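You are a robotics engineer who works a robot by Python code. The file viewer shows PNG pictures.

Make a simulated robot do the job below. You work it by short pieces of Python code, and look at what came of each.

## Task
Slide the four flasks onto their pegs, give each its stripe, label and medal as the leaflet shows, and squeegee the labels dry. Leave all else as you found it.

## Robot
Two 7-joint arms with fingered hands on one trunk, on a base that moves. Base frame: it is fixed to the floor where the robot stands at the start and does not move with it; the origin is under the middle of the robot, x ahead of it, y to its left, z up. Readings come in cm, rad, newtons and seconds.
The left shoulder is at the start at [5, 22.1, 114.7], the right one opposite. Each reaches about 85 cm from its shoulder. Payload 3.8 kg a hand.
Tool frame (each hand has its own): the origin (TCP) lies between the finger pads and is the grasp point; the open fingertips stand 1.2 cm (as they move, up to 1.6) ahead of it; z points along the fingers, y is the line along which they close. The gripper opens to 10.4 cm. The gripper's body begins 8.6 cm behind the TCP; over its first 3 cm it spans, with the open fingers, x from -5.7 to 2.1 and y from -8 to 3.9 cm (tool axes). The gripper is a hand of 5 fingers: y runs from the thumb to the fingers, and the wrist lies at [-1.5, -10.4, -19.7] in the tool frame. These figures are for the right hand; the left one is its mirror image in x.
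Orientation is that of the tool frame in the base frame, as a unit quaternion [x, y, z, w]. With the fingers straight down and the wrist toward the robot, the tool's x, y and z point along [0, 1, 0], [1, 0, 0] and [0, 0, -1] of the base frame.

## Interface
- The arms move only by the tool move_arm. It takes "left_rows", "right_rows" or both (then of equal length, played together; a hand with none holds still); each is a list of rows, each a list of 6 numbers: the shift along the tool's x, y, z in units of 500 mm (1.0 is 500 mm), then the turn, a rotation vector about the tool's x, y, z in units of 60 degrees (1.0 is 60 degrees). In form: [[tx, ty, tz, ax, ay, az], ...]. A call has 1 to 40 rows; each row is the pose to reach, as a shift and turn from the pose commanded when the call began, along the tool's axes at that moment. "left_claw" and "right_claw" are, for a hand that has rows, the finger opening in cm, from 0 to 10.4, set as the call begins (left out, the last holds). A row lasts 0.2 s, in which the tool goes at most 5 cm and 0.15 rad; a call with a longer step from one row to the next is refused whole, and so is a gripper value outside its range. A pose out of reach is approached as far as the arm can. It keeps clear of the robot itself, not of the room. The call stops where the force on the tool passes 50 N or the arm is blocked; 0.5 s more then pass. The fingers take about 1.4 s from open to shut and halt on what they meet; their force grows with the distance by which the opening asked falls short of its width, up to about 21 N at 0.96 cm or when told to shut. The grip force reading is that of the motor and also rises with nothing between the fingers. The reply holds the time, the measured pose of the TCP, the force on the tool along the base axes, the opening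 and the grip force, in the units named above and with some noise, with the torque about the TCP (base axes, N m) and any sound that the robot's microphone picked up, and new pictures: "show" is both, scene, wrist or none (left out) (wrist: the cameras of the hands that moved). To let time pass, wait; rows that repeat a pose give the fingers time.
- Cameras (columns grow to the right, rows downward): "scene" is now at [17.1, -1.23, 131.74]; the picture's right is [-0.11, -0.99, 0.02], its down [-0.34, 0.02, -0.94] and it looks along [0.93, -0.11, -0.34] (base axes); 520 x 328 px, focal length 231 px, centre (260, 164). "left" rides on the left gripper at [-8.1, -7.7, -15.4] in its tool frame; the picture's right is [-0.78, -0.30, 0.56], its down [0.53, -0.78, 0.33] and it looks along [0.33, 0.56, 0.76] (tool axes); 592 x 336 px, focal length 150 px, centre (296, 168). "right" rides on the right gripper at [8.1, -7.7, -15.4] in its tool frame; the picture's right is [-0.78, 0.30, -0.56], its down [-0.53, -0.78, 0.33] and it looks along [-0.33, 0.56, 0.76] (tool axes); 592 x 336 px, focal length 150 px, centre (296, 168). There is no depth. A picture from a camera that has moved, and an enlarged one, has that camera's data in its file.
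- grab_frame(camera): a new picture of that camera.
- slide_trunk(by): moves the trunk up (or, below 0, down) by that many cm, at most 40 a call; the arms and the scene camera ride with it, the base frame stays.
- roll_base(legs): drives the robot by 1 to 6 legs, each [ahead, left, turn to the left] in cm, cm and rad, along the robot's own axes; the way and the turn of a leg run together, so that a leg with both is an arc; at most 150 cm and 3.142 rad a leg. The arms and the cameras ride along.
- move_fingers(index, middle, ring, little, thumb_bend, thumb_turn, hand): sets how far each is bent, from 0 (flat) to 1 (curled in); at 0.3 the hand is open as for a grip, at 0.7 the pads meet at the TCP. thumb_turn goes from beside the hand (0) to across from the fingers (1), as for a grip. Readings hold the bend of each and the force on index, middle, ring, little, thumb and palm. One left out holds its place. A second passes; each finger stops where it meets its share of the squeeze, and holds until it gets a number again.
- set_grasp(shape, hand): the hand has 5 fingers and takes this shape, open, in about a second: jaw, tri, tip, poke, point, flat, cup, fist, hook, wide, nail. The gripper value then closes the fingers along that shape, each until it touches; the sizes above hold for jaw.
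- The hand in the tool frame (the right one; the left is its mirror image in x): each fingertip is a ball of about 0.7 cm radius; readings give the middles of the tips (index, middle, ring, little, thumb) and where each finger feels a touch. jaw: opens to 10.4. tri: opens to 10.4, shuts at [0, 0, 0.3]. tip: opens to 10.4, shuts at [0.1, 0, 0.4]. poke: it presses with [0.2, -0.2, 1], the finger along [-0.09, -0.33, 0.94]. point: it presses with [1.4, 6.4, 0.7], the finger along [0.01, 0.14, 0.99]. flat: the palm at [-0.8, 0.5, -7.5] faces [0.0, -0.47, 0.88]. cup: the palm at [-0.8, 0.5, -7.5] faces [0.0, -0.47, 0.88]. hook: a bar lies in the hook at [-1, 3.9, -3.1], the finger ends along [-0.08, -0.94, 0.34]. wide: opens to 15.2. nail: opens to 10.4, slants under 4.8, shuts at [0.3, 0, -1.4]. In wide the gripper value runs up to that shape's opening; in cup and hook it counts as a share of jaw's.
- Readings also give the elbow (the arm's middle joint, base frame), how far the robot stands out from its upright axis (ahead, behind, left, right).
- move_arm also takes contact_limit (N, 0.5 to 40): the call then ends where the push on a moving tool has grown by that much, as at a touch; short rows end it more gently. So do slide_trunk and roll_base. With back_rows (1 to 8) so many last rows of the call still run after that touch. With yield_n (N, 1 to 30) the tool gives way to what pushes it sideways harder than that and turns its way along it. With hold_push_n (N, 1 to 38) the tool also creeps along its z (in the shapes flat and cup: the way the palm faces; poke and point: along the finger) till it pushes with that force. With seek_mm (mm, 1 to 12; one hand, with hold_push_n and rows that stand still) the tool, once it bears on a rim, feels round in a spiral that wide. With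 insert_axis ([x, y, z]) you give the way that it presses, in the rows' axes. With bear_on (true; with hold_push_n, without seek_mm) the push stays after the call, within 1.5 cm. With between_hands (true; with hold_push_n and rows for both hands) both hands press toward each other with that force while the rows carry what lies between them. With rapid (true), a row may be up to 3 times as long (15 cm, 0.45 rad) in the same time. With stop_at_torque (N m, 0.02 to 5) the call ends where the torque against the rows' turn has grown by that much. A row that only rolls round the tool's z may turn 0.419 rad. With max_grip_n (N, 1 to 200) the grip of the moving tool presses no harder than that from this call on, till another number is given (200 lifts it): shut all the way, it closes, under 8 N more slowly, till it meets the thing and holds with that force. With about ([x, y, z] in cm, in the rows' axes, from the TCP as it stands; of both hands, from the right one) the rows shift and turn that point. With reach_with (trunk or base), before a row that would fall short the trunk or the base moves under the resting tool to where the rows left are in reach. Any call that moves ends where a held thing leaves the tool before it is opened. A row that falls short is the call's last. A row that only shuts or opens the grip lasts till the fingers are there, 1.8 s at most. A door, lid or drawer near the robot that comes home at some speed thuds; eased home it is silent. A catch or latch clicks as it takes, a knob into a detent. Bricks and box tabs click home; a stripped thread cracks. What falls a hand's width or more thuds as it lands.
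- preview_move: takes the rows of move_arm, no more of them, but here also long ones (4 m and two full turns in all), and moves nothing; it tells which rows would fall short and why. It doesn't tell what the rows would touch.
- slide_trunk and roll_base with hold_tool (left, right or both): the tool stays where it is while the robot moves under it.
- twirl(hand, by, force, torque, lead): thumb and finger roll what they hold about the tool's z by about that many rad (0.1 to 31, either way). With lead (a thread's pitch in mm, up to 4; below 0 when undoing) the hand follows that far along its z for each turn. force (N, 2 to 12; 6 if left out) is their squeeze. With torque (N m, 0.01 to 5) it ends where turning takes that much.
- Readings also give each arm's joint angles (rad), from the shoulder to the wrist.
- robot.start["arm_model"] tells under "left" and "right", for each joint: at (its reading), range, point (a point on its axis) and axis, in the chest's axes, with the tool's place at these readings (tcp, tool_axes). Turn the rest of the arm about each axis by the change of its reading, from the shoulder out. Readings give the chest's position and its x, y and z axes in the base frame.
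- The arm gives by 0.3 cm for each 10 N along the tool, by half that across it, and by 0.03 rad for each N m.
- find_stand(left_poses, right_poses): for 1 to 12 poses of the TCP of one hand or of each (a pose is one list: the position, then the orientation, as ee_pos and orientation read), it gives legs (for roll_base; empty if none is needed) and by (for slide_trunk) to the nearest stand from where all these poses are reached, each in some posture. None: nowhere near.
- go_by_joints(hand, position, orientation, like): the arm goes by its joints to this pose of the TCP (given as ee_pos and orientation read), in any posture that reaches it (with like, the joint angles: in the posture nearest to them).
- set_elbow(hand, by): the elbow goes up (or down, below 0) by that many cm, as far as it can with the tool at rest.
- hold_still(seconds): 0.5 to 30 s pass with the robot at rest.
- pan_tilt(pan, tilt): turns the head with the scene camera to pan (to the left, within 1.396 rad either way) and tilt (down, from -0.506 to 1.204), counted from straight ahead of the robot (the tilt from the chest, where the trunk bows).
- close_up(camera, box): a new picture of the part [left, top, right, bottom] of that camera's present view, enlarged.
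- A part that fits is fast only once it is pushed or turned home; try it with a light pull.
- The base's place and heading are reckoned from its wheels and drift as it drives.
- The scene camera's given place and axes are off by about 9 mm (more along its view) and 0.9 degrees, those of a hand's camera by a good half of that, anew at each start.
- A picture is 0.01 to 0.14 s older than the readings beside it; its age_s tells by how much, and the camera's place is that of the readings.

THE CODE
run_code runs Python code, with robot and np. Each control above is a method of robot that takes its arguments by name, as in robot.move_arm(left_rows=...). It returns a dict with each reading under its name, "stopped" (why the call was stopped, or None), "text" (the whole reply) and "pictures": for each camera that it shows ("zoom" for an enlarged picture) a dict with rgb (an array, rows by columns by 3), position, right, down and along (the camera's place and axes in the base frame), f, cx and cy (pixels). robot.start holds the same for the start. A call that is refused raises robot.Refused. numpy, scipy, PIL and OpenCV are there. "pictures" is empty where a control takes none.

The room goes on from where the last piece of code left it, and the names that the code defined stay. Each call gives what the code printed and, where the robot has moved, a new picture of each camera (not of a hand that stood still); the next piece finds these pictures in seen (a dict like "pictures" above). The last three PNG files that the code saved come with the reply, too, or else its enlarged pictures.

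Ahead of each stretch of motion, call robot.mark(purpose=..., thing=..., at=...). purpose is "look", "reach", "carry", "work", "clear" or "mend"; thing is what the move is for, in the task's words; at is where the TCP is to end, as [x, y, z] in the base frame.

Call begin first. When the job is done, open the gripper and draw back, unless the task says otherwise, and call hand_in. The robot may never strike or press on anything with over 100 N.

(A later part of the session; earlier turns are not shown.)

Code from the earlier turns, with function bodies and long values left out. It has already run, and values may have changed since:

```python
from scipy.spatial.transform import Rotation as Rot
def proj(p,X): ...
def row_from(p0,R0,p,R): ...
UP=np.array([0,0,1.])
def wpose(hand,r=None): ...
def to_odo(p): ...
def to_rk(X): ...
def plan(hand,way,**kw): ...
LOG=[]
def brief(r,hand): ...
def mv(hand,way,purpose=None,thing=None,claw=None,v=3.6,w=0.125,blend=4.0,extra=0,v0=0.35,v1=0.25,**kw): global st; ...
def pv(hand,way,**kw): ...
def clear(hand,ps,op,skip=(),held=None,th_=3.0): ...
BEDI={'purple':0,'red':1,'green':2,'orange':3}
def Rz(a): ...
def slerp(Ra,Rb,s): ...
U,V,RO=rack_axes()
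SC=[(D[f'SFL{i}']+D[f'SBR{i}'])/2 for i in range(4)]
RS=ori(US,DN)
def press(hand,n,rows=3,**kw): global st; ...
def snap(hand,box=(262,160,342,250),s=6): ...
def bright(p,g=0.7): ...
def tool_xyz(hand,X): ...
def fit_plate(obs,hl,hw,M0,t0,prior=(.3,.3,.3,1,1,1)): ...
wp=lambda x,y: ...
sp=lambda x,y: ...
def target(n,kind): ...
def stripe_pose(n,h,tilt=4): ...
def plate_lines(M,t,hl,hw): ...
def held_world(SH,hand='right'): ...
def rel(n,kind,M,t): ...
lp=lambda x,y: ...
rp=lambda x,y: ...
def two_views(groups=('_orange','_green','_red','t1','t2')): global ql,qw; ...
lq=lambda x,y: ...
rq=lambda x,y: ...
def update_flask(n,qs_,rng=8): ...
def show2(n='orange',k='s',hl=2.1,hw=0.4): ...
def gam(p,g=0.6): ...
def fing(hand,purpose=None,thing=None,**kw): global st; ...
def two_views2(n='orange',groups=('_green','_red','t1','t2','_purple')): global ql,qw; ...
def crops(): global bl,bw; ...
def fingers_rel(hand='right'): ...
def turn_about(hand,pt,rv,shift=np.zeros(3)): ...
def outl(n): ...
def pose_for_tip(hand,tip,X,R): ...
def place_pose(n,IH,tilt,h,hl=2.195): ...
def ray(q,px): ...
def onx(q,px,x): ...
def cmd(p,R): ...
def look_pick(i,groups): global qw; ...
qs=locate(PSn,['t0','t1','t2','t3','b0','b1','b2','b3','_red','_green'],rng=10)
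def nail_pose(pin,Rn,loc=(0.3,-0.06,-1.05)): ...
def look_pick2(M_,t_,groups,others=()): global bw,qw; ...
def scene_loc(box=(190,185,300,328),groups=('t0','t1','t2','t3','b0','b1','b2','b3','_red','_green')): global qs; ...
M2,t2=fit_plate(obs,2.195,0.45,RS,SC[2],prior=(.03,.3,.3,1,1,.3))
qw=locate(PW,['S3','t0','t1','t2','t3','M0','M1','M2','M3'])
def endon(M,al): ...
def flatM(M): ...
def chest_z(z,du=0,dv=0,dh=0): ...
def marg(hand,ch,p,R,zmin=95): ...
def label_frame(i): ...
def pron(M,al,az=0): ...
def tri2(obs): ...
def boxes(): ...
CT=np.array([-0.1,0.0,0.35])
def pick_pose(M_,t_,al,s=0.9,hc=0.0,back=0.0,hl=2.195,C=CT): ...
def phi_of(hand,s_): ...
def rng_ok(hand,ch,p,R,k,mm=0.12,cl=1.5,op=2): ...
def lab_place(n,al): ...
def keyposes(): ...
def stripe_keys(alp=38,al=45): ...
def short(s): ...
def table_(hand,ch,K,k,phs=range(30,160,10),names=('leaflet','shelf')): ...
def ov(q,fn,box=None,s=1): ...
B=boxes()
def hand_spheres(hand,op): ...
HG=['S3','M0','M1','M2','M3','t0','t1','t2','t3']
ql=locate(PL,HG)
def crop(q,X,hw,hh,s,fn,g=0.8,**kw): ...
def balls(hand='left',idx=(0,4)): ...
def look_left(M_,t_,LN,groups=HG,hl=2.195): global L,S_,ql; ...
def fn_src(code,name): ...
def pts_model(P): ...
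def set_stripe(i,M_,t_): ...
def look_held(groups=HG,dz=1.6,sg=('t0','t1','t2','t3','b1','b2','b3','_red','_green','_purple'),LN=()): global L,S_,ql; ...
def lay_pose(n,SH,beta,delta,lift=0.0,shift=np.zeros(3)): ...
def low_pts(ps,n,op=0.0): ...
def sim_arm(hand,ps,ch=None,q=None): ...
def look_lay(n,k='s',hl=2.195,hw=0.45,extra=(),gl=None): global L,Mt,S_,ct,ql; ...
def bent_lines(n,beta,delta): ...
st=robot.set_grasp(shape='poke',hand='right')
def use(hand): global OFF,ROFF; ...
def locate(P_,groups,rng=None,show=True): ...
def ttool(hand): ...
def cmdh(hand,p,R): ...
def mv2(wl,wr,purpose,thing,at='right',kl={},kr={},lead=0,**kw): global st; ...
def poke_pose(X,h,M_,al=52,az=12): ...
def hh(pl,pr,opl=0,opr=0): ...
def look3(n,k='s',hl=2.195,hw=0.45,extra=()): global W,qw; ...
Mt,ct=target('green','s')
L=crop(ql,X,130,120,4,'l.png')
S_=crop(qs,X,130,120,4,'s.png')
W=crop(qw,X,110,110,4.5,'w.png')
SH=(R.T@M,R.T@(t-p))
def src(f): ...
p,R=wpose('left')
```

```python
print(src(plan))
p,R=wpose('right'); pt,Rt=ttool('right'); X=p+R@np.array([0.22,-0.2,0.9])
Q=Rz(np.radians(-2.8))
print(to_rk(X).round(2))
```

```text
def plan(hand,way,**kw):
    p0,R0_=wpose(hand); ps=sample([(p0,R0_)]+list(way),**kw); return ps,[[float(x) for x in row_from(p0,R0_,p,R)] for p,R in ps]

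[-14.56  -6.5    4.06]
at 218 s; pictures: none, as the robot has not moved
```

```python
mv('right',[(X+Q@(p-X)-Mt[:,0]*0.13+Mt[:,1]*0.03,Q@R)],'work','stripe on the green flask',v=0.3,w=0.03,v0=0.1,v1=0.1)
look3('green'); fingers_rel('right'); print(st['left_finger forces'],st['right_finger forces'],st['right_wrist_force'])
```

```text
t=218.9 stop=None right rk=[-14.48  -6.89   5.08] F=[-0.2, 1.0, 7.1] T=[0.04, 0.05, -0.02] w=0.01 gf=0.0 ff=[6.9, 0.0, 0.1, 0.0, 0.0, 0.0] el=[ 39. -74. 101.] q=[1.161, 0.894, -1.314, 2.292, 1.066, -0.321, 0.094]
   | right_touch: [[0.18, -0.32, 0.61], -, -, -, -]
   | right joints allow a turn about the tool's z of: [1.92, 0.0]
   rows 5 err [-0.05  0.19  0.19] [ 0.003 -0.003 -0.003]
locate 141 rms 0.48 true [-14.36  -2.04   6.07] off [-0.04  0.14 -0.14] [ 0.    -0.001  0.   ]
locate 56 rms 0.46 true [-14.5   -6.83   5.04] off [-0.02  0.06 -0.04] [-0.001 -0.     0.   ]
right tip [-2.03 -0.1  -0.41]
index [-2.03 -0.1  -0.41]
middle [-5.49  0.08 -4.11]
ring [-6.61  1.45 -4.52]
little [-7.37  2.45 -4.97]
thumb [-4.67 -1.27 -3.72]
touch [-1.97 -0.09 -0.01]
[0.1, 0.0, 0.1, 0.0, 0.1, 0.0] [6.9, 0.0, 0.1, 0.0, 0.0, 0.0] [-0.2, 1.0, 7.1]
at 219 s; pictures: scene, l.png, s.png, w.png
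```

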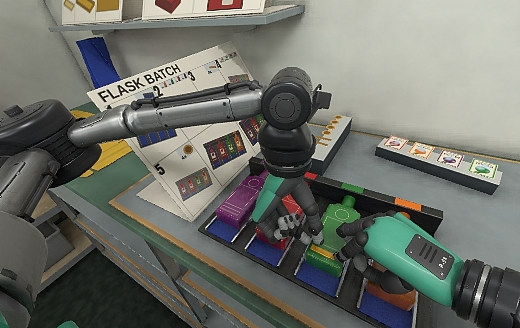

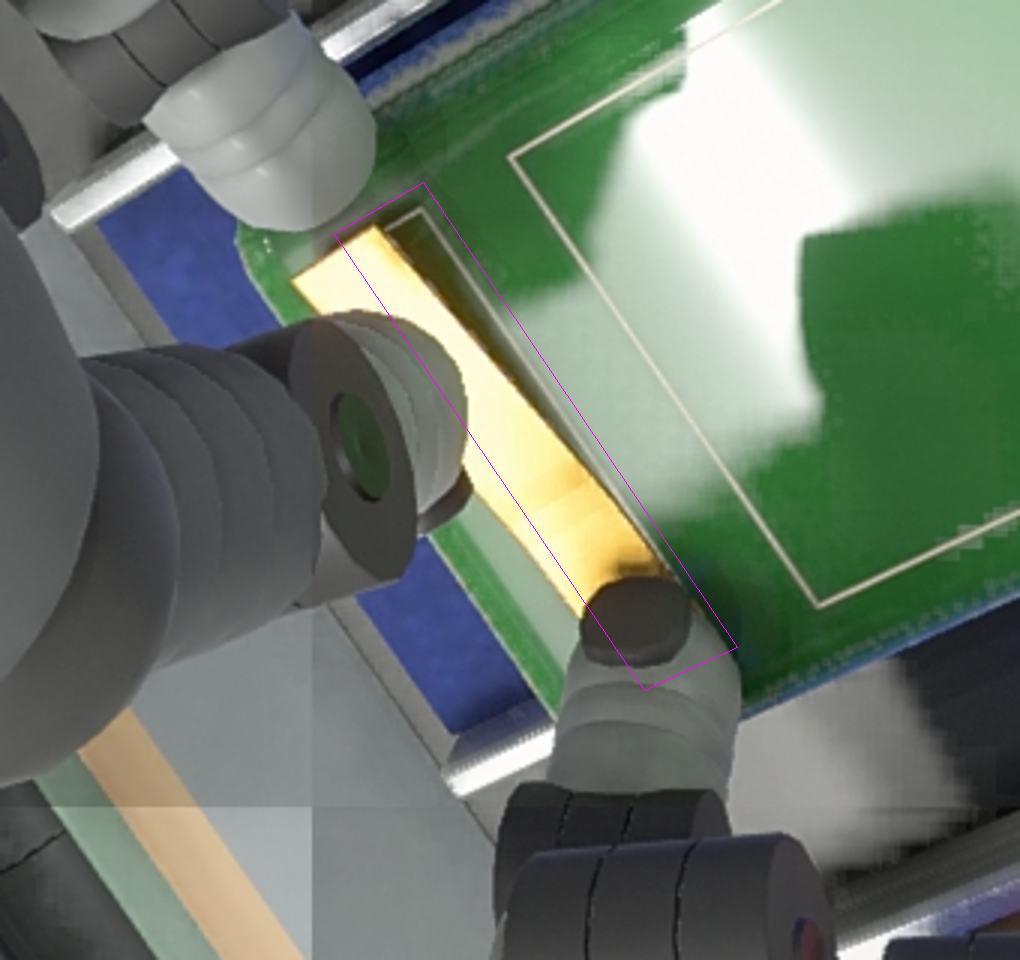

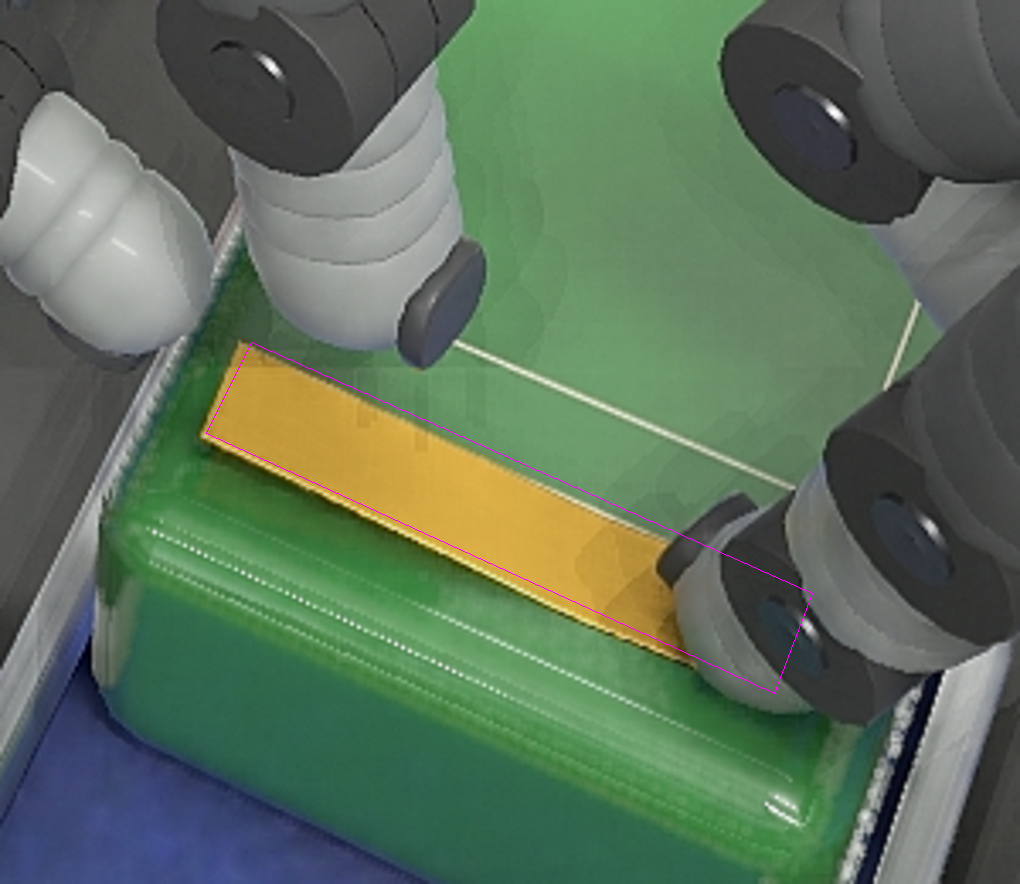

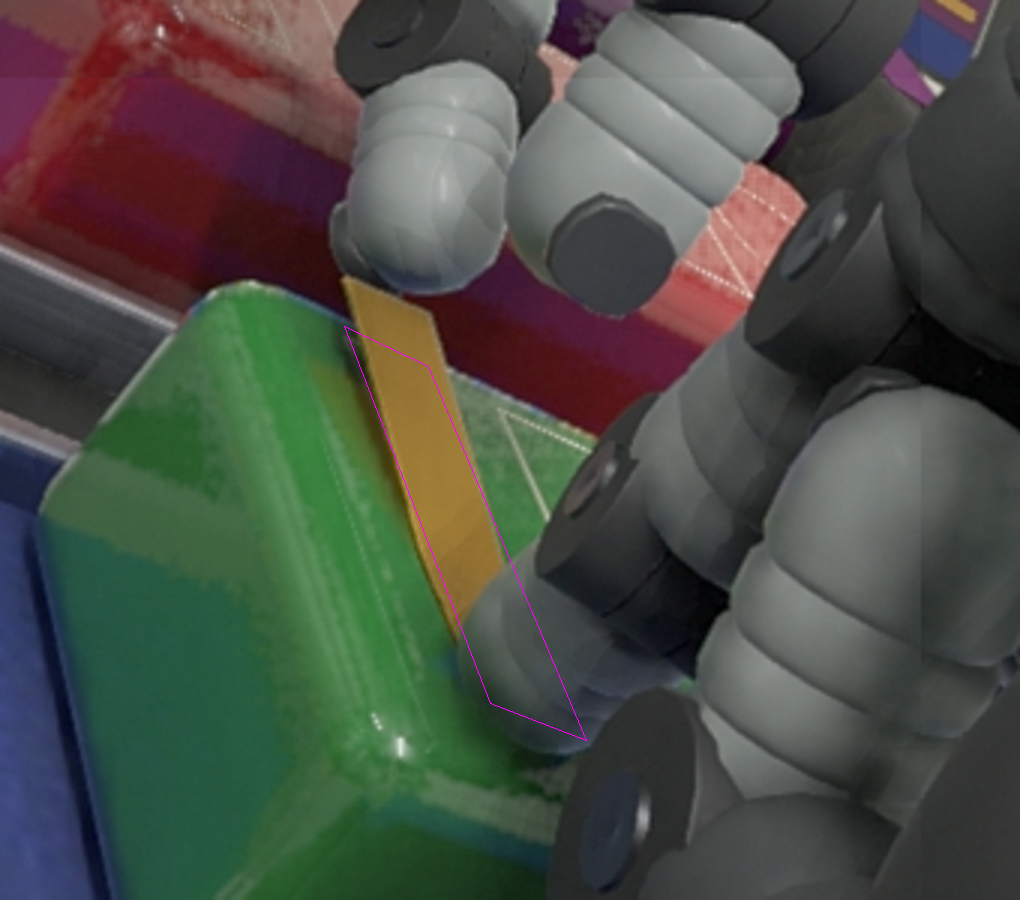

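```python
update_flask('green',[ql,qs,qw]); Mt,ct=target('green','s')
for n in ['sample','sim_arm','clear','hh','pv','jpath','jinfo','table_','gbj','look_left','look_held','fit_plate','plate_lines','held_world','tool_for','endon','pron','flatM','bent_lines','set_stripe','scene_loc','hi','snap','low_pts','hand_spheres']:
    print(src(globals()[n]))
```

```text
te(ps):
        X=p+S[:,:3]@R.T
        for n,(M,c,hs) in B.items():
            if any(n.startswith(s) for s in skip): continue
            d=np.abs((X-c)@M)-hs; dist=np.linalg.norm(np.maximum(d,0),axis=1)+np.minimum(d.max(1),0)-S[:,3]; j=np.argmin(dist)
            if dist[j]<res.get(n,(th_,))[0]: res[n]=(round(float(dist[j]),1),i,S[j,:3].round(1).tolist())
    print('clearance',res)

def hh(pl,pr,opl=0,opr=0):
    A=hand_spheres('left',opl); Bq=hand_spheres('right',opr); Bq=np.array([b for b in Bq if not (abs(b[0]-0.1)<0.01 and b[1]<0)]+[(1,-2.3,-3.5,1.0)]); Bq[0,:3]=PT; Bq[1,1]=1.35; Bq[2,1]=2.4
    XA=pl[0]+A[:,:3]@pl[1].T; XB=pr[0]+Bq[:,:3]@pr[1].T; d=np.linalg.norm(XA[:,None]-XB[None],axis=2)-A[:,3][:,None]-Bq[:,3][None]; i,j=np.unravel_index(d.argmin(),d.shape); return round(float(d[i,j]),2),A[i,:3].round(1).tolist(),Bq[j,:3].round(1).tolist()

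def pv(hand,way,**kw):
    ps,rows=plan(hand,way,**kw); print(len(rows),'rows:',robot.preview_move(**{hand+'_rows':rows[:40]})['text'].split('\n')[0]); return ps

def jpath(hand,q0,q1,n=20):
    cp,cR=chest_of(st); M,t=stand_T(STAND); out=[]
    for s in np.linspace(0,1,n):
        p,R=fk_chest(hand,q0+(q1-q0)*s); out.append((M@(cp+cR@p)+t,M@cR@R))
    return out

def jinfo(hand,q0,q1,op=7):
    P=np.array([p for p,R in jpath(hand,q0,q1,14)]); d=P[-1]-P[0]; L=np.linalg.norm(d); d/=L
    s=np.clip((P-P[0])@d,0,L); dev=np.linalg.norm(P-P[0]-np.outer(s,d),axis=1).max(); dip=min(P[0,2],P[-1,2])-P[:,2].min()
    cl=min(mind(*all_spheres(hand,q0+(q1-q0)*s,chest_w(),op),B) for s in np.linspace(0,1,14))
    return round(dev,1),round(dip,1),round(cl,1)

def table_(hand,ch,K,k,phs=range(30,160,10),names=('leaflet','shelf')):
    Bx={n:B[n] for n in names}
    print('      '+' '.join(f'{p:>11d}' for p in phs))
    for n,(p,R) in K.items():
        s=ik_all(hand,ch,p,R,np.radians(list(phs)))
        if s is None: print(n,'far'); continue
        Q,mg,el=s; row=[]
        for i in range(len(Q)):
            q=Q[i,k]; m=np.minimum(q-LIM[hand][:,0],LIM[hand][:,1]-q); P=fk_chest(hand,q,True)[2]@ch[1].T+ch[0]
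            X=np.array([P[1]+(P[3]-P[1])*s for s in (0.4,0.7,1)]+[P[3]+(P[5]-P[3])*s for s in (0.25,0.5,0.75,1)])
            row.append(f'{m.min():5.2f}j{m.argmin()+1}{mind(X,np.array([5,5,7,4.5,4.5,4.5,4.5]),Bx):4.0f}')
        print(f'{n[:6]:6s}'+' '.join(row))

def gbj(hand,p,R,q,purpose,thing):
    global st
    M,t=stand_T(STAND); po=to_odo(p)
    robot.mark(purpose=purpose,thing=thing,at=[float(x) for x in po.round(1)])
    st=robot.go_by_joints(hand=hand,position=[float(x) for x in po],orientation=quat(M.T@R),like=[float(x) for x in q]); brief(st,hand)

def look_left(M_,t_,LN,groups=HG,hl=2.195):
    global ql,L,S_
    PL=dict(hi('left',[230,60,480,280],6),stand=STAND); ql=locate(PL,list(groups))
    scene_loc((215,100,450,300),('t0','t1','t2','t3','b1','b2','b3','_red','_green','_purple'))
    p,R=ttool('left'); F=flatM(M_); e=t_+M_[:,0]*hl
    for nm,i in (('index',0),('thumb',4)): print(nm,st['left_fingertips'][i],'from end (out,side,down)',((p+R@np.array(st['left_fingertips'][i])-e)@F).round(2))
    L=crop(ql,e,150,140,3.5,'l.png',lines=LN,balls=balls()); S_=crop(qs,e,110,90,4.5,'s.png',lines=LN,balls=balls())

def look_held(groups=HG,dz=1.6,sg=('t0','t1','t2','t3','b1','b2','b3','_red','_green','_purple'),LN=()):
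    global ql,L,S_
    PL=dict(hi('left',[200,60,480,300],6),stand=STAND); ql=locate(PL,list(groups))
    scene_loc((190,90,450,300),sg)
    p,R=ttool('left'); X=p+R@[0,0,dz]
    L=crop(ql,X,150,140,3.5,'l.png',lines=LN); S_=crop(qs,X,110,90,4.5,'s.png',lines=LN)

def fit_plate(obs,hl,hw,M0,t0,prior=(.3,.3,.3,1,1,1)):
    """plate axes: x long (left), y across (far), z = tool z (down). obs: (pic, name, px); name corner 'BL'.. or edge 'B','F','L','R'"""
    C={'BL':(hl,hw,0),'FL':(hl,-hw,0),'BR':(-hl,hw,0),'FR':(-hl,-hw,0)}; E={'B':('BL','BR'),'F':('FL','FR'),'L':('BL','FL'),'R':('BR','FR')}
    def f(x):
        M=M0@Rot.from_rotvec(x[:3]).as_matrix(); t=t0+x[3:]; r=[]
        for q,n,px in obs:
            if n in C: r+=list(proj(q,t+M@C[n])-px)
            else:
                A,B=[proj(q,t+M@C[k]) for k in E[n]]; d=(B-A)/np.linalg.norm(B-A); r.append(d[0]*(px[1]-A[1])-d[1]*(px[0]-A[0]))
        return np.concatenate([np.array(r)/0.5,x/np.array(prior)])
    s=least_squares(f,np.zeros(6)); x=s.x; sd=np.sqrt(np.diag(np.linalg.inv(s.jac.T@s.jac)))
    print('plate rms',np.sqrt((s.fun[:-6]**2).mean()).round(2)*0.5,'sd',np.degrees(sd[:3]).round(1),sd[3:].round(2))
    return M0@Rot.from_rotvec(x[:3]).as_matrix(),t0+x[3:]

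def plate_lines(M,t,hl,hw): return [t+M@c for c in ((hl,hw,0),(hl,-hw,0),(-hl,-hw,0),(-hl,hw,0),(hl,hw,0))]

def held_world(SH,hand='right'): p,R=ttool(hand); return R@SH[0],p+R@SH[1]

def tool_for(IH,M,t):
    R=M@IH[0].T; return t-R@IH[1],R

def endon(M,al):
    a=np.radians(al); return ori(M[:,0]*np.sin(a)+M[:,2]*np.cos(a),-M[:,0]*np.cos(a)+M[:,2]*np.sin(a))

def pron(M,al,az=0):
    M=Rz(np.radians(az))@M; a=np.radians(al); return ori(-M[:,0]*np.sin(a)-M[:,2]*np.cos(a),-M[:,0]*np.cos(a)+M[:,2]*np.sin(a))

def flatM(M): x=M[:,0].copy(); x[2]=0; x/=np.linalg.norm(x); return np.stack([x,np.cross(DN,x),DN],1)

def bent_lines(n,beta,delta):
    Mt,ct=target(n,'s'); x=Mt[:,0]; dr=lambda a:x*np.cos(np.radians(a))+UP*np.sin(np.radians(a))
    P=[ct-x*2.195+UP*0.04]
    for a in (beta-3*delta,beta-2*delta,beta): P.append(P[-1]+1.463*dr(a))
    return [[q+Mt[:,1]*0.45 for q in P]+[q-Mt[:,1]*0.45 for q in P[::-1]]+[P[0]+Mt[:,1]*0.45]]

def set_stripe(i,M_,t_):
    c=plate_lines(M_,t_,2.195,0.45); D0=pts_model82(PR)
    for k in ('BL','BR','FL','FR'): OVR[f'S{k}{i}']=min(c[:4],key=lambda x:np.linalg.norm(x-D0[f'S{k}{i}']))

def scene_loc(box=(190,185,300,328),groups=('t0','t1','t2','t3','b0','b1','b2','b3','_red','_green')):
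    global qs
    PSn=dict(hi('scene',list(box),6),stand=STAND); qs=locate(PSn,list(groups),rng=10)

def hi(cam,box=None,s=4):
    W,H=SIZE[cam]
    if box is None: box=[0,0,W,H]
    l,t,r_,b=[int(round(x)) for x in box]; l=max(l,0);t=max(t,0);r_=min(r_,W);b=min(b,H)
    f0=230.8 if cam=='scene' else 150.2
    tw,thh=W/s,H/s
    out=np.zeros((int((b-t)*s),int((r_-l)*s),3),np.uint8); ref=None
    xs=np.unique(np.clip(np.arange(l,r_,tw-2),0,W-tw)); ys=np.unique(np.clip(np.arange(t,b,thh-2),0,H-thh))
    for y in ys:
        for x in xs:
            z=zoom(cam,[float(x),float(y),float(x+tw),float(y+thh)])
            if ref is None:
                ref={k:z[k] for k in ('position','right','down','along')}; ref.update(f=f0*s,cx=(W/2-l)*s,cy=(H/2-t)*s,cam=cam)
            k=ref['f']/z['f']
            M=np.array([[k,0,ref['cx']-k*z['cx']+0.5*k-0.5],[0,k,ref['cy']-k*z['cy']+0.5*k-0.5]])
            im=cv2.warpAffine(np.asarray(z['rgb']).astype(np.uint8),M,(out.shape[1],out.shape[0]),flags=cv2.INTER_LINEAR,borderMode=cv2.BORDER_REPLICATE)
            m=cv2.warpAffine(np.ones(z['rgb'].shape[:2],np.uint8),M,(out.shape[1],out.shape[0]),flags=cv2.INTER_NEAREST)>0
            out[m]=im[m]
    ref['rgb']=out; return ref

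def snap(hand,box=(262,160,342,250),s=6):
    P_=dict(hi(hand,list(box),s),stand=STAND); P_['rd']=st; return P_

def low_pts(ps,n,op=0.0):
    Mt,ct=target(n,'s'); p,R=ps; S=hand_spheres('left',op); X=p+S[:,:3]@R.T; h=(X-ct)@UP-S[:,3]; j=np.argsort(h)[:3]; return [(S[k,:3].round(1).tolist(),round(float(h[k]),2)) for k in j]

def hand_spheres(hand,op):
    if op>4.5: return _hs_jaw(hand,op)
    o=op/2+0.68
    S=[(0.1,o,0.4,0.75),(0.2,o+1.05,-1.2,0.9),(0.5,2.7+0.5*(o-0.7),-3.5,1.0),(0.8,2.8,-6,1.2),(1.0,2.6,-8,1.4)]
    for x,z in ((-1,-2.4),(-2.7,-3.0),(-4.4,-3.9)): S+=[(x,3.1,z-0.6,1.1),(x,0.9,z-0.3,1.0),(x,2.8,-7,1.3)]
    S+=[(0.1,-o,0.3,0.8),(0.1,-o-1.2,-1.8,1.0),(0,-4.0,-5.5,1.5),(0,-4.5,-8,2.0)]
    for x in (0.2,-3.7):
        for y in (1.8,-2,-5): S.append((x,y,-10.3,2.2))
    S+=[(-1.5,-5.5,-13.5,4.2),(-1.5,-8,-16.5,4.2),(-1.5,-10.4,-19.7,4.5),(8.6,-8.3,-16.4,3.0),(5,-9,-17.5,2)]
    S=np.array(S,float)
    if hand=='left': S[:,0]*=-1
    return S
at 219 s; pictures: none, as the robot has not moved
```

```python
# how did I move to the pick earlier?
import linecache
set_stripe(2,M2,t2)
AL=36
ph,Rh=cmdh('left',*pick_pose(M2,t2,AL,hc=0.0,back=1.7)); p,R=wpose('left')
wl=[(p+UP*2.5+Mt[:,0]*1.0+U*1.0,R,1.5),(ph+UP*6-U*9-V*1,slerp(R,Rh,0.8),3.0),(ph+UP*2.5-U*1.2+V*0.3,Rh,1.5),(ph,Rh)]
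ps=pv('left',wl,v=3.0); clear('left',ps,1.7); qq=sim_arm('left',ps)
def rel_rows(hand,shifts):
    p,R=wpose(hand); return [[float(x) for x in row_from(p,R,p+s,R)] for s in shifts]
pt,Rt=ttool('right'); x0=((pt+Rt@np.array(st['right_fingertips'][0])-ct)@Mt); print(x0.round(2))
X_,Y_=Mt[:,0],Mt[:,1]
def at(x,h,y=-0.05): return X_*(x-x0[0])+Y_*(y-x0[1])+UP*h
sh=[UP*0]*2+[UP*0.5,at(-0.9,0.9),at(0.0,0.6),at(0.05,0.15),at(0.05,0),at(0.05,0),at(0.05,0.5),at(0.9,0.8),at(1.6,0.5,-0.1),at(1.6,0.1,-0.1),at(1.6,0,-0.1),at(1.6,0,0.0),at(1.6,0,0.1),at(1.6,0.5,0.1),at(1.3,1.5),at(0.8,2.3),at(0.6,2.5)]
pr,Rr=wpose('right')
print([hh(ps[min(i,len(ps)-1)],(pr+s,Rr),1.7)[0] for i,s in enumerate(sh)])
qq=sim_arm('right',[(pr+s,Rr) for s in sh]); clear('right',[(pr+s,Rr) for s in sh],0)
```

```text
14 rows: every row is in reach
clearance {'green': (1.5, 0, [-0.1, 1.5, 0.4]), 'red': (1.7, 0, [-0.2, 2.6, -1.2]), 'stripes': (0.4, 13, [-0.1, -1.5, 0.3]), 'shelf': (-0.5, 11, [1.5, -10.4, -19.7]), 'table': (3.0, 13, [-0.2, 2.6, -1.2])}
end q [ 1.73  0.46 -1.38  0.48  1.69 -1.68  1.47] min margins [1.19 0.86 1.18 0.33 1.07 0.22 0.25] err 0.0
arm clearance {'leaflet': (2.8, 8, 2), 'shelf': (5.8, 12, 5)}
[-1.95 -0.05 -0.41]
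[1.87, 2.8, 5.06, 6.56, 8.36, 10.94, 13.68, 16.46, 19.14, 21.07, 23.1, 24.96, 25.82, 26.2, 26.11, 26.19, 26.65, 27.06, 27.21]
end q [ 1.17  0.78 -1.24  2.28  0.99 -0.44  0.21] min margins [1.79 1.15 1.25 0.22 1.78 1.57 2.79] err 0.0
arm clearance {'table': (3.1, 12, 2)}
clearance {'beds': (1.8, 0, [0.1, -0.7, 0.3]), 'green': (-0.7, 14, [0.1, -0.7, 0.3]), 'orange': (1.0, 0, [0.0, -4.0, -5.5])}
at 219 s; pictures: scene
```

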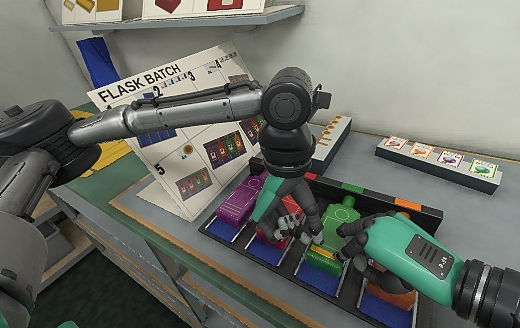

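```python
wl=[(p+UP*2.5+Mt[:,0]*1.0+U*1.0,R,1.5),(ph+UP*4.0-U*12-V*1.5,slerp(R,Rh,0.8),3.0),(ph+UP*0.6-U*4+V*0.0,Rh,2.0),(ph,Rh)]
ps=pv('left',wl,v=3.0); clear('left',ps,1.7,th_=4); qq=sim_arm('left',ps)
clear('left',ps[-1:],1.7,th_=4)
print(B['shelf'],to_rk(ph))
for al in (36,42,48):
    a,b=pick_pose(M2,t2,al); clear('left',[(a,b),(a+UP*1.5,b)],1.7,th_=4)
    a,b=pick_pose(RS,SC[3],al); clear('left',[(a,b)],1.7,th_=4)
```

```text
14 rows: every row is in reach
clearance {'beds': (3.6, 0, [-0.1, 1.5, 0.4]), 'green': (1.4, 0, [-0.1, 1.5, 0.4]), 'red': (1.7, 0, [-0.2, 2.6, -1.2]), 'redneck': (3.2, 5, [-0.1, 1.5, 0.4]), 'rackwall': (1.8, 7, [-0.1, 1.5, 0.4]), 'purple': (3.7, 6, [1.0, 3.1, -3.0]), 'purpleneck': (3.7, 8, [2.7, 3.1, -3.6]), 'stripes': (0.1, 9, [-0.1, 1.5, 0.4]), 'shelf': (1.6, 12, [1.5, -10.4, -19.7]), 'table': (3.0, 13, [-0.2, 2.6, -1.2])}
end q [ 1.74  0.46 -1.39  0.48  1.7  -1.68  1.47] min margins [1.19 0.86 1.18 0.33 1.07 0.22 0.25] err 0.0
arm clearance {'leaflet': (2.3, 9, 2), 'shelf': (5.9, 13, 5)}
clearance {'table': (3.0, 0, [-0.2, 2.6, -1.2]), 'stripes': (0.4, 0, [-0.1, -1.5, 0.3]), 'shelf': (1.7, 0, [1.5, -10.4, -19.7])}
(array([[ 0.94 , -0.341,  0.   ],
       [ 0.341,  0.94 ,  0.   ],
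       [ 0.   ,  0.   ,  1.   ]]), array([ 71.358,  73.038, 135.   ]), array([10. , 40. , 15.5])) [14.074  9.752  5.27 ]
clearance {'table': (2.8, 0, [-0.2, 2.6, -1.2]), 'stripes': (-1.0, 0, [-0.1, 1.5, 0.4]), 'shelf': (0.8, 1, [1.5, -10.4, -19.7])}
clearance {'table': (2.9, 0, [-0.2, 2.6, -1.2]), 'stripes': (-1.0, 0, [-0.1, 1.5, 0.4]), 'shelf': (2.2, 0, [1.5, -10.4, -19.7])}
clearance {'table': (3.0, 0, [-0.1, 1.5, 0.4]), 'stripes': (-0.9, 0, [-0.1, 1.5, 0.4]), 'shelf': (1.2, 1, [1.5, -10.4, -19.7])}
clearance {'table': (3.0, 0, [-0.1, 1.5, 0.4]), 'stripes': (-0.9, 0, [-0.1, 1.5, 0.4]), 'shelf': (2.4, 0, [1.5, -10.4, -19.7])}
clearance {'table': (3.1, 0, [-0.1, 1.5, 0.4]), 'stripes': (-0.8, 0, [-0.1, 1.5, 0.4]), 'shelf': (2.7, 1, [1.5, -10.4, -19.7])}
clearance {'table': (3.2, 0, [-0.1, 1.5, 0.4]), 'stripes': (-0.8, 0, [-0.1, 1.5, 0.4]), 'shelf': (3.5, 0, [1.5, -10.4, -19.7])}
at 219 s; pictures: scene
```

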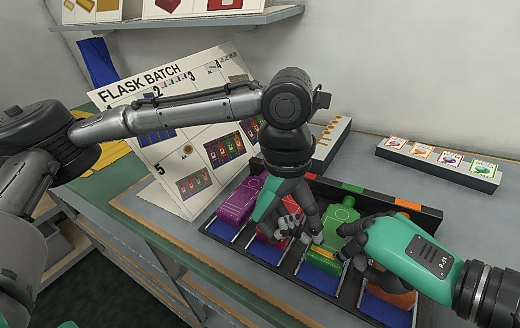

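```python
wl=[(p+UP*2.5+Mt[:,0]*1.0+U*1.0,R,1.5),(ph+UP*4.0-U*12-V*1.0,slerp(R,Rh,0.8),3.0),(ph+UP*0.8-U*4+V*0.3,Rh,2.0),(ph,Rh)]
pl,rl=plan('left',wl,v=2.6); rr=rel_rows('right',sh)
n=max(len(rl),len(rr)); rl+=[rl[-1]]*(n-len(rl)); rr+=[rr[-1]]*(n-len(rr)); print(n)
robot.mark(purpose='work',thing='stripe on the green flask',at=[float(x) for x in to_odo(pr+sh[-1]).round(1)])
st=robot.move_arm(left_rows=rl,right_rows=rr,left_claw=1.7); LOG.append(st); brief(st,'left'); brief(st,'right')
LN=[plate_lines(M2,t2,2.195,0.45),plate_lines(RS,SC[3],2.195,0.45)]
look_left(M2,t2,LN,groups=HG+['S2'])
PW=snap('right',(120,60,400,290),6); qw=locate(PW,['_'+m for m in BEDI]+['t0','t1','t2','t3','b1','b2'])
update_flask('green',[qs,qw]); Mt,ct=target('green','s')
G=crop(qs,ct,110,80,4.5,'g.png',lines=[plate_lines(Mt,ct,2.195,0.45)])
```

```text
19
t=223.1 stop=None left rk=[13.96  9.58  5.35] F=[-0.9, -1.1, -0.7] T=[0.01, -0.02, -0.03] w=1.21 gf=0.1 ff=[0.0, 0.0, 0.0, 0.0, 0.0, 0.0] el=[ 49.   3. 111.] q=[1.719, 0.497, -1.358, 0.552, 1.688, -1.674, 1.494]
   | left joints allow a turn about the tool's z of: [2.094, 0.0]
   | right joints allow a turn about the tool's z of: [1.745, -0.175]
t=223.1 stop=None right rk=[-14.3   -4.33   7.12] F=[0.7, 0.0, 0.3] T=[0.02, -0.02, 0.05] w=0.01 gf=0.1 ff=[0.1, 0.0, 0.0, 0.0, 0.1, 0.0] el=[ 41. -72. 100.] q=[1.147, 0.782, -1.244, 2.274, 0.979, -0.435, 0.199]
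   | left joints allow a turn about the tool's z of: [2.094, 0.0]
   | right joints allow a turn about the tool's z of: [1.745, -0.175]
locate 73 rms 0.38 true [13.96  9.7   5.31] off [ 0.    0.12 -0.04] [ 0.001 -0.001  0.002]
index [0.01, 1.42, 0.4] from end (out,side,down) [ 1.39 -0.15  0.99]
thumb [0.02, -1.63, 0.3] from end (out,side,down) [-0.32 -0.18 -1.54]
locate 69 rms 0.42 true [-14.37  -4.3    7.08] off [-0.07  0.03 -0.04] [ 0.002 -0.001 -0.001]
green 30 rms 0.4 [-10.022  -4.779  -0.005] -> [-9.992 -4.667 -0.014]
at 223 s; pictures: scene, right, left, l.png, s.png, g.png
```

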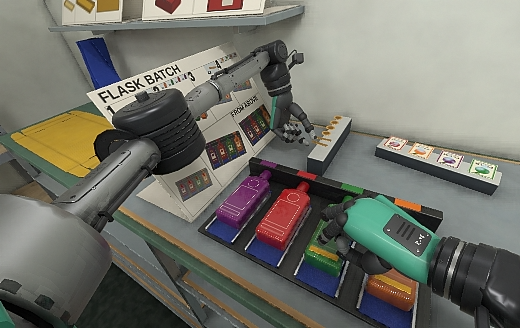

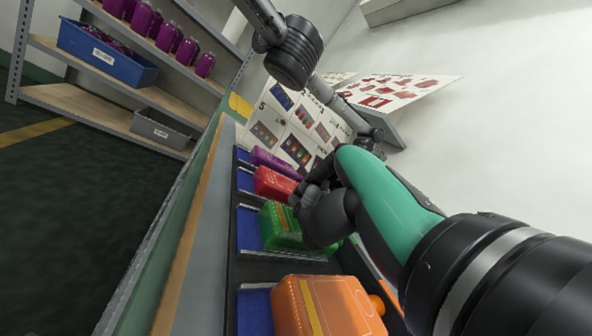

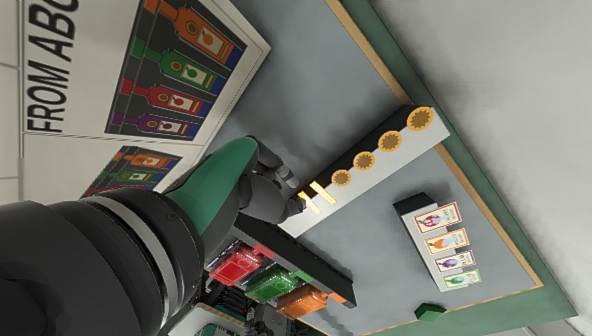

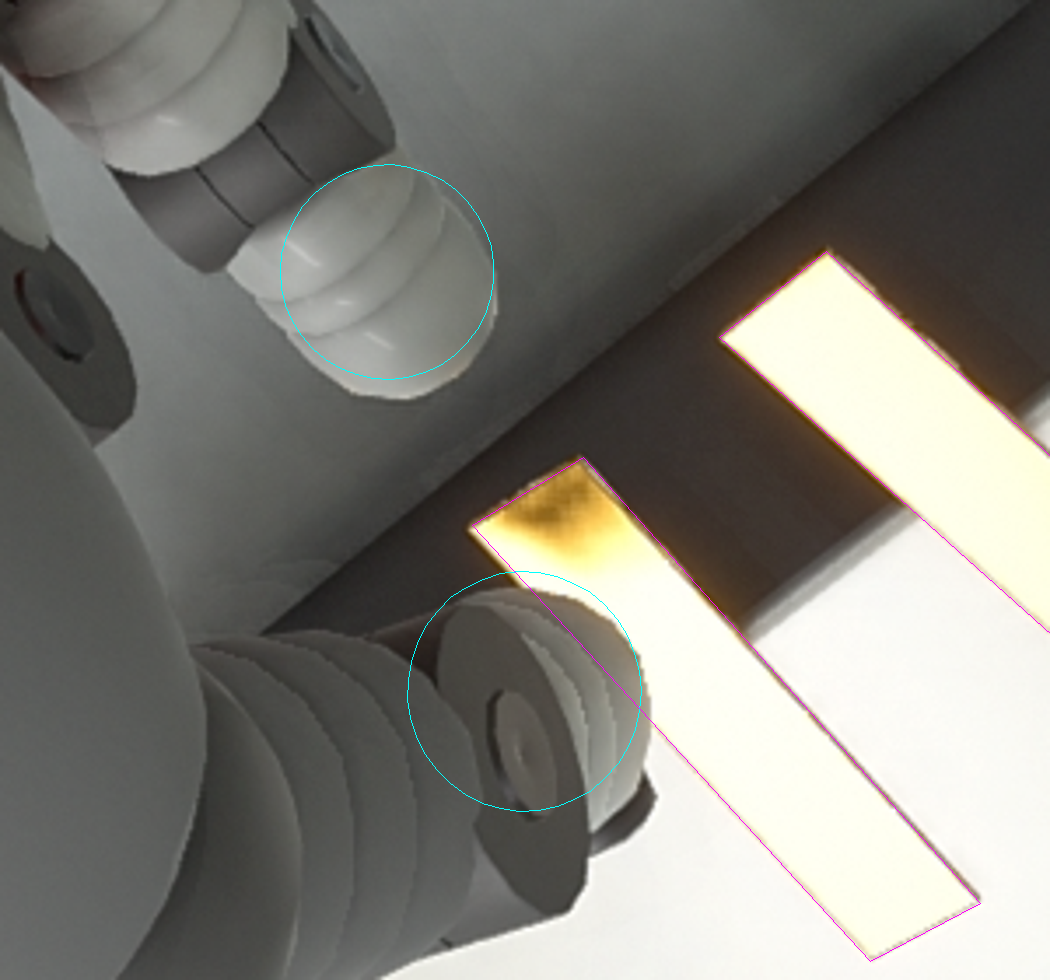

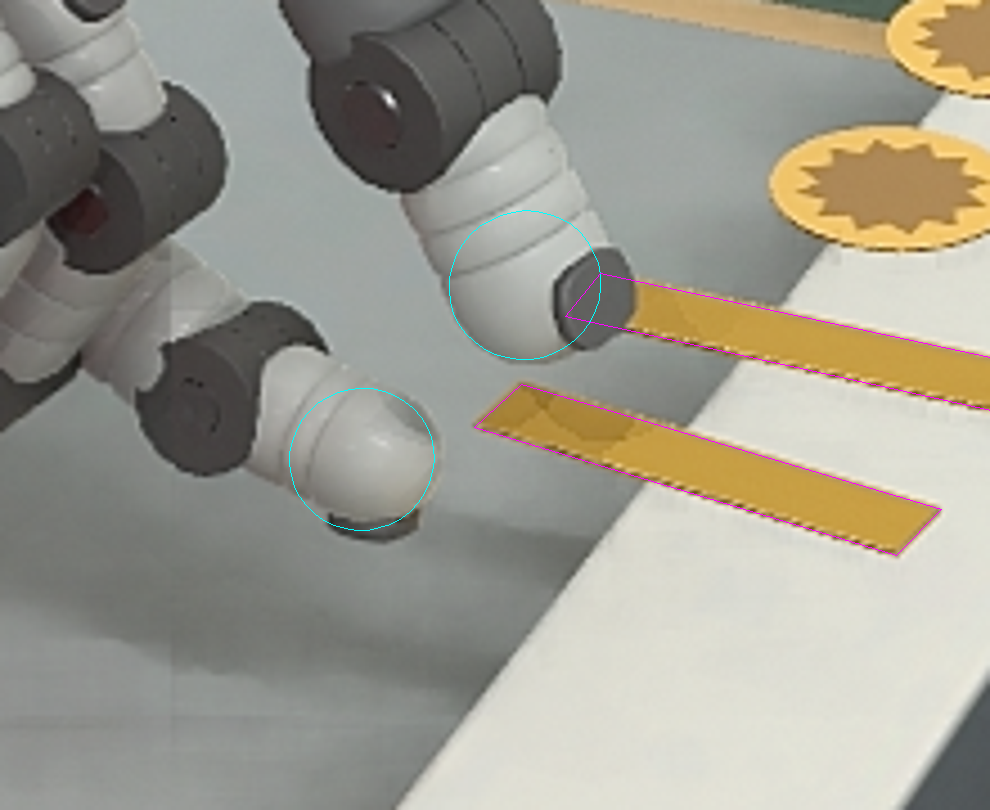

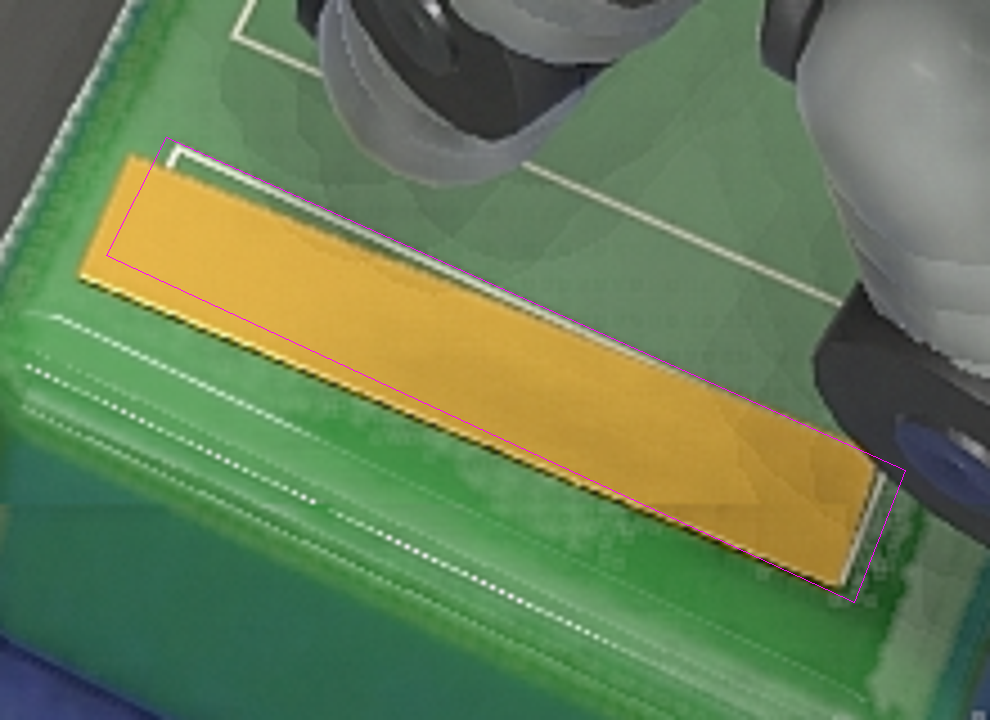

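```python
F=flatM(M2); p,R=wpose('left')
mv('left',[(p-F[:,0]*1.55+F[:,1]*0.14+UP*0.05,R)],'reach','stripe',v=0.6)
st=robot.move_arm(left_rows=[[0]*6],left_claw=0,max_grip_n=5); LOG.append(st); brief(st,'left')
look_left(M2,t2,LN,groups=HG)
```

```text
t=224.3 stop=None left rk=[13.96  8.22  5.55] F=[-0.5, 0.1, 0.1] T=[-0.01, 0.02, 0.03] w=1.21 gf=0.0 ff=[0.1, 0.0, 0.0, 0.0, 0.0, 0.0] el=[ 49.   3. 111.] q=[1.712, 0.501, -1.349, 0.604, 1.686, -1.665, 1.543]
   | left joints allow a turn about the tool's z of: [2.269, 0.0]
   rows 5 err [0.09 0.19 0.15] [ 0.    -0.001  0.003]
t=225.2 stop=None left rk=[13.96  8.2   5.54] F=[0.1, -0.3, 0.5] T=[-0.01, 0.0, 0.01] w=0.0 gf=5.0 ff=[1.3, 0.0, 0.0, 0.0, 3.0, 0.1] el=[ 49.   3. 111.] q=[1.712, 0.501, -1.349, 0.604, 1.686, -1.667, 1.543]
   | left_mean force: [-0.04, -0.05, -0.12]
   | left_touch: [[-0.03, -0.07, 0.43], -, -, -, [-0.05, -0.05, 0.36]]
   | right_mean force: [-0.13, -0.07, 0.09]
   | left joints allow a turn about the tool's z of: [2.269, 0.0]
locate 73 rms 0.34 true [13.93  8.21  5.37] off [-0.02  0.01 -0.17] [ 0.001 -0.001  0.002]
index [-0.2, 0.46, 0.38] from end (out,side,down) [-0.64  0.24  0.14]
thumb [0.06, -0.73, 0.31] from end (out,side,down) [-1.27 -0.03 -0.87]
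at 225 s; pictures: scene, left, l.png, s.png
```

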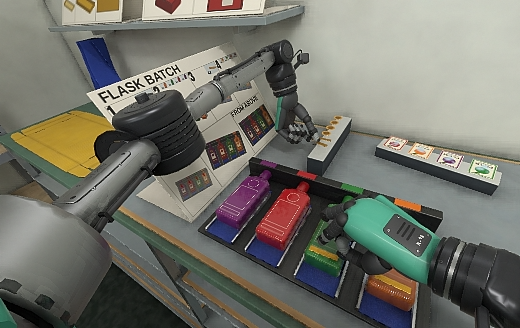

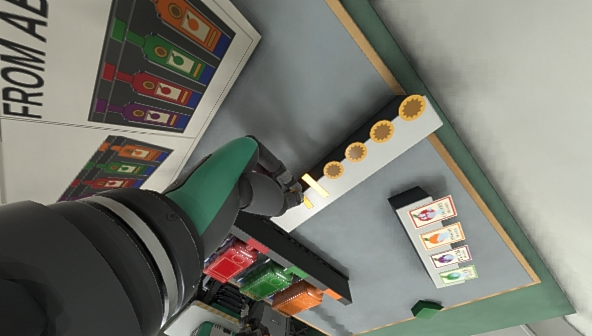

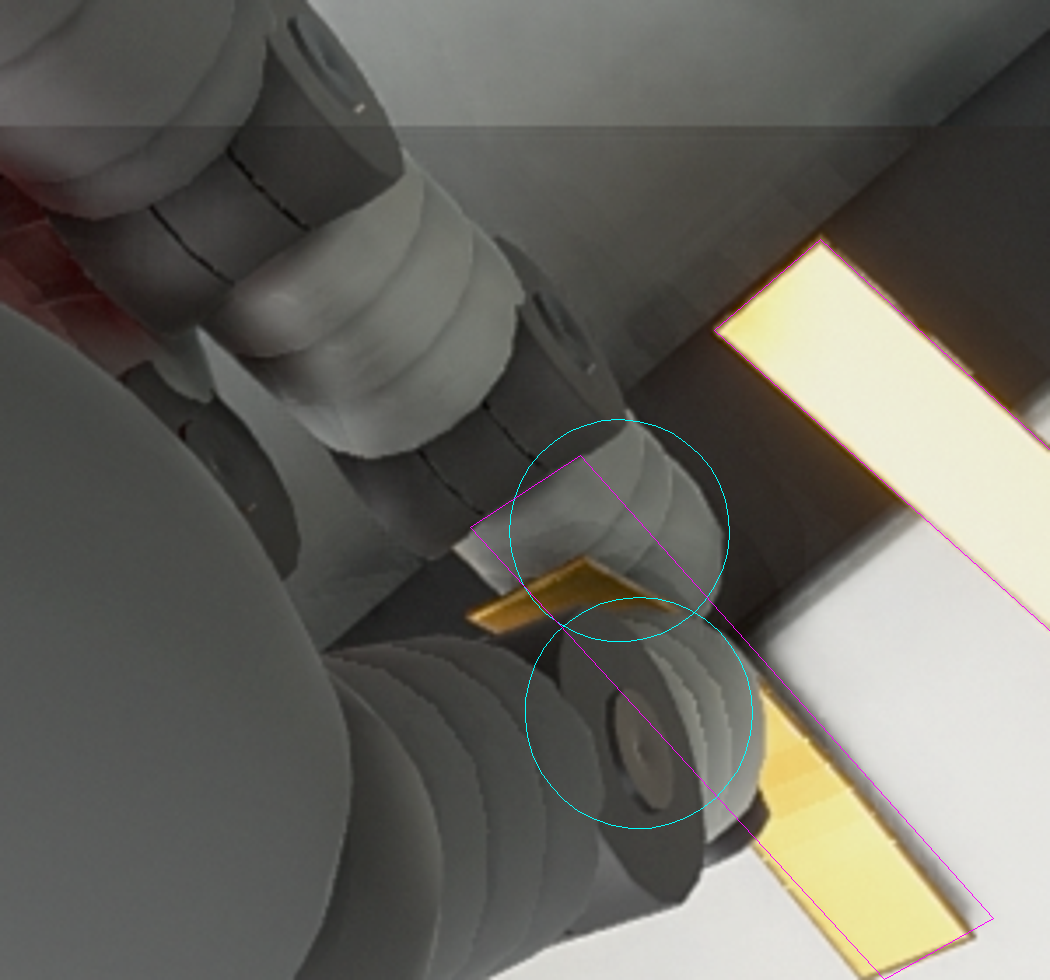

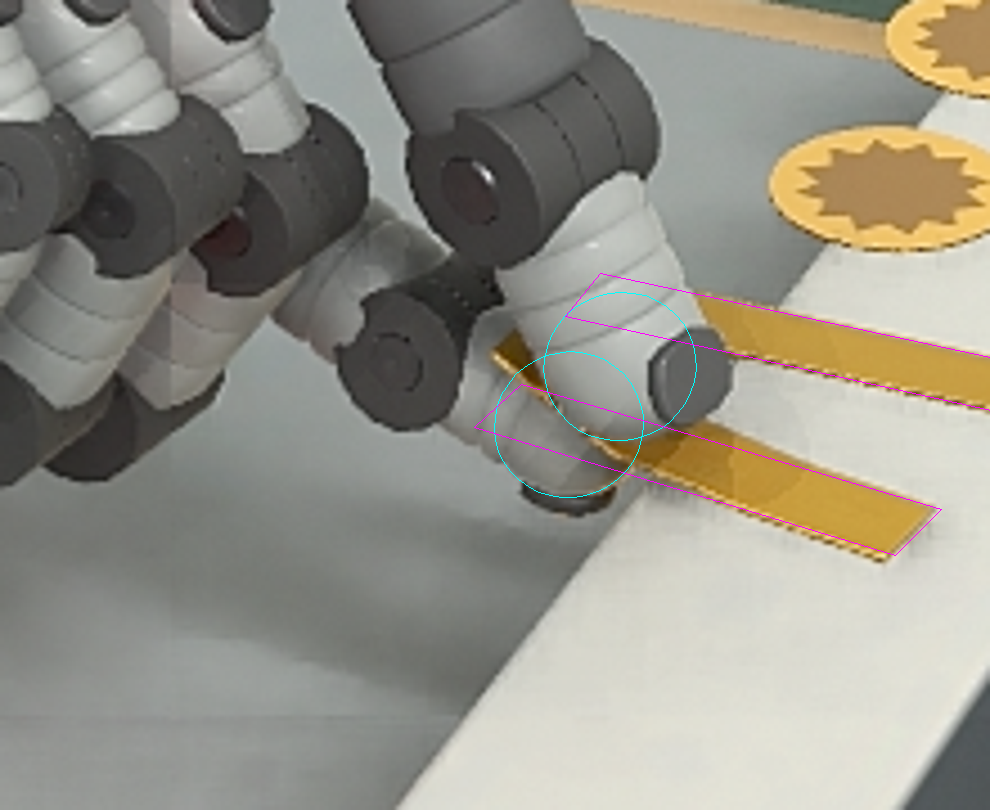

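```python
Rn=np.stack([-np.array([0,0,1.]),np.cross([0,1.,0],[0,0,-1.]),np.array([0,1.,0])],1)
SH0=(Rot.from_rotvec([np.radians(7),0,0]).as_matrix()@Rn,np.array([0.08,-0.33,1.76])); print(SH0[0].round(2))
def tilt_about(p,R,ax,ang,C=CT):
    Q=Rot.from_rotvec(ax*np.radians(ang)).as_matrix(); X=p+R@C; return X-Q@R@C,Q@R
p,R=wpose('left'); p1,R1=tilt_about(p,R,F[:,1],-6); print(np.degrees(np.arcsin(-R[2,2])),np.degrees(np.arcsin(-R1[2,2])))
ph,Rh=cmdh('left',*lay_pose('red',SH0,46,0,lift=0.9))
wl=[(p1+UP*1.6+F[:,0]*0.3,R1,0.8),(p1+UP*3.6-U*4+V*0.0,slerp(R1,Rh,0.15),2.5),(ph+UP*2.2+U*3,slerp(R1,Rh,0.9),2.0),(ph,Rh)]
ps=pv('left',wl,v=2.6); clear('left',ps,0.0); qq=sim_arm('left',ps)
print([round(float(to_rk(a+b@(SH0[1]-SH0[0][:,0]*2.2))[2]),1) for a,b in ps]); print([round(float(to_rk(a)[0]),1) for a,b in ps])
Mr,cr=target('red','s'); wr=[cmdh('right',*poke_pose(cr-Mr[:,0]*3.3,1.6,Mr))]
pr_=pv('right',wr,v=1.2); qq=sim_arm('right',pr_); clear('right',pr_,0); print(hh(ps[-1],pr_[-1]))
qq=sim_arm('right',[cmdh('right',*poke_pose(cr-Mr[:,0]*x,0,Mr)) for x in (2,0,-1.6)],q=qq[-1])
```

```text
[[ 0.   -1.    0.  ]
 [ 0.12  0.    0.99]
 [-0.99  0.    0.12]]
35.80290195467833 29.802956662040337
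15 rows: every row is in reach
clearance {'stripes': (-0.2, 0, [-0.1, 0.7, 0.4]), 'shelf': (0.2, 2, [1.5, -10.4, -19.7]), 'red': (2.4, 14, [-0.1, 0.7, 0.4])}
end q [ 1.71  1.31 -1.3   2.29  1.72 -1.75  2.56] min margins [1.24 0.86 1.24 0.22 1.11 0.24 0.44] err 0.0
arm clearance {'shelf': (5.6, 0, 5), 'leaflet': (2.3, 4, 2)}
[4.8, 6.1, 7.0, 7.4, 7.5, 7.5, 7.6, 7.6, 7.6, 7.7, 7.7, 7.6, 6.9, 6.0, 5.5]
[14.0, 13.0, 10.8, 8.4, 6.0, 3.6, 1.2, -1.2, -3.6, -6.0, -8.5, -10.8, -12.5, -13.7, -14.4]
7 rows: every row is in reach
end q [ 1.19  0.58 -1.29  2.14  0.97 -0.47  0.18] min margins [1.78 0.99 1.28 0.25 1.88 1.53 2.8 ] err 0.0
arm clearance {'table': (3.5, 6, 2)}
clearance {'green': (1.2, 2, [0.1, -0.7, 0.3]), 'red': (1.4, 6, [0.1, -0.7, 0.3])}
(1.68, [-0.1, -0.7, 0.3], [0.2, 1.4, -1.2])
end q [ 1.14  0.41 -1.3   2.02  0.84 -0.51  0.23] min margins [1.81 0.81 1.26 0.41 1.94 1.5  2.77] err 0.0
arm clearance {'table': (1.3, 2, 2), 'orange': (5.9, 2, 5)}
at 225 s; pictures: scene
```

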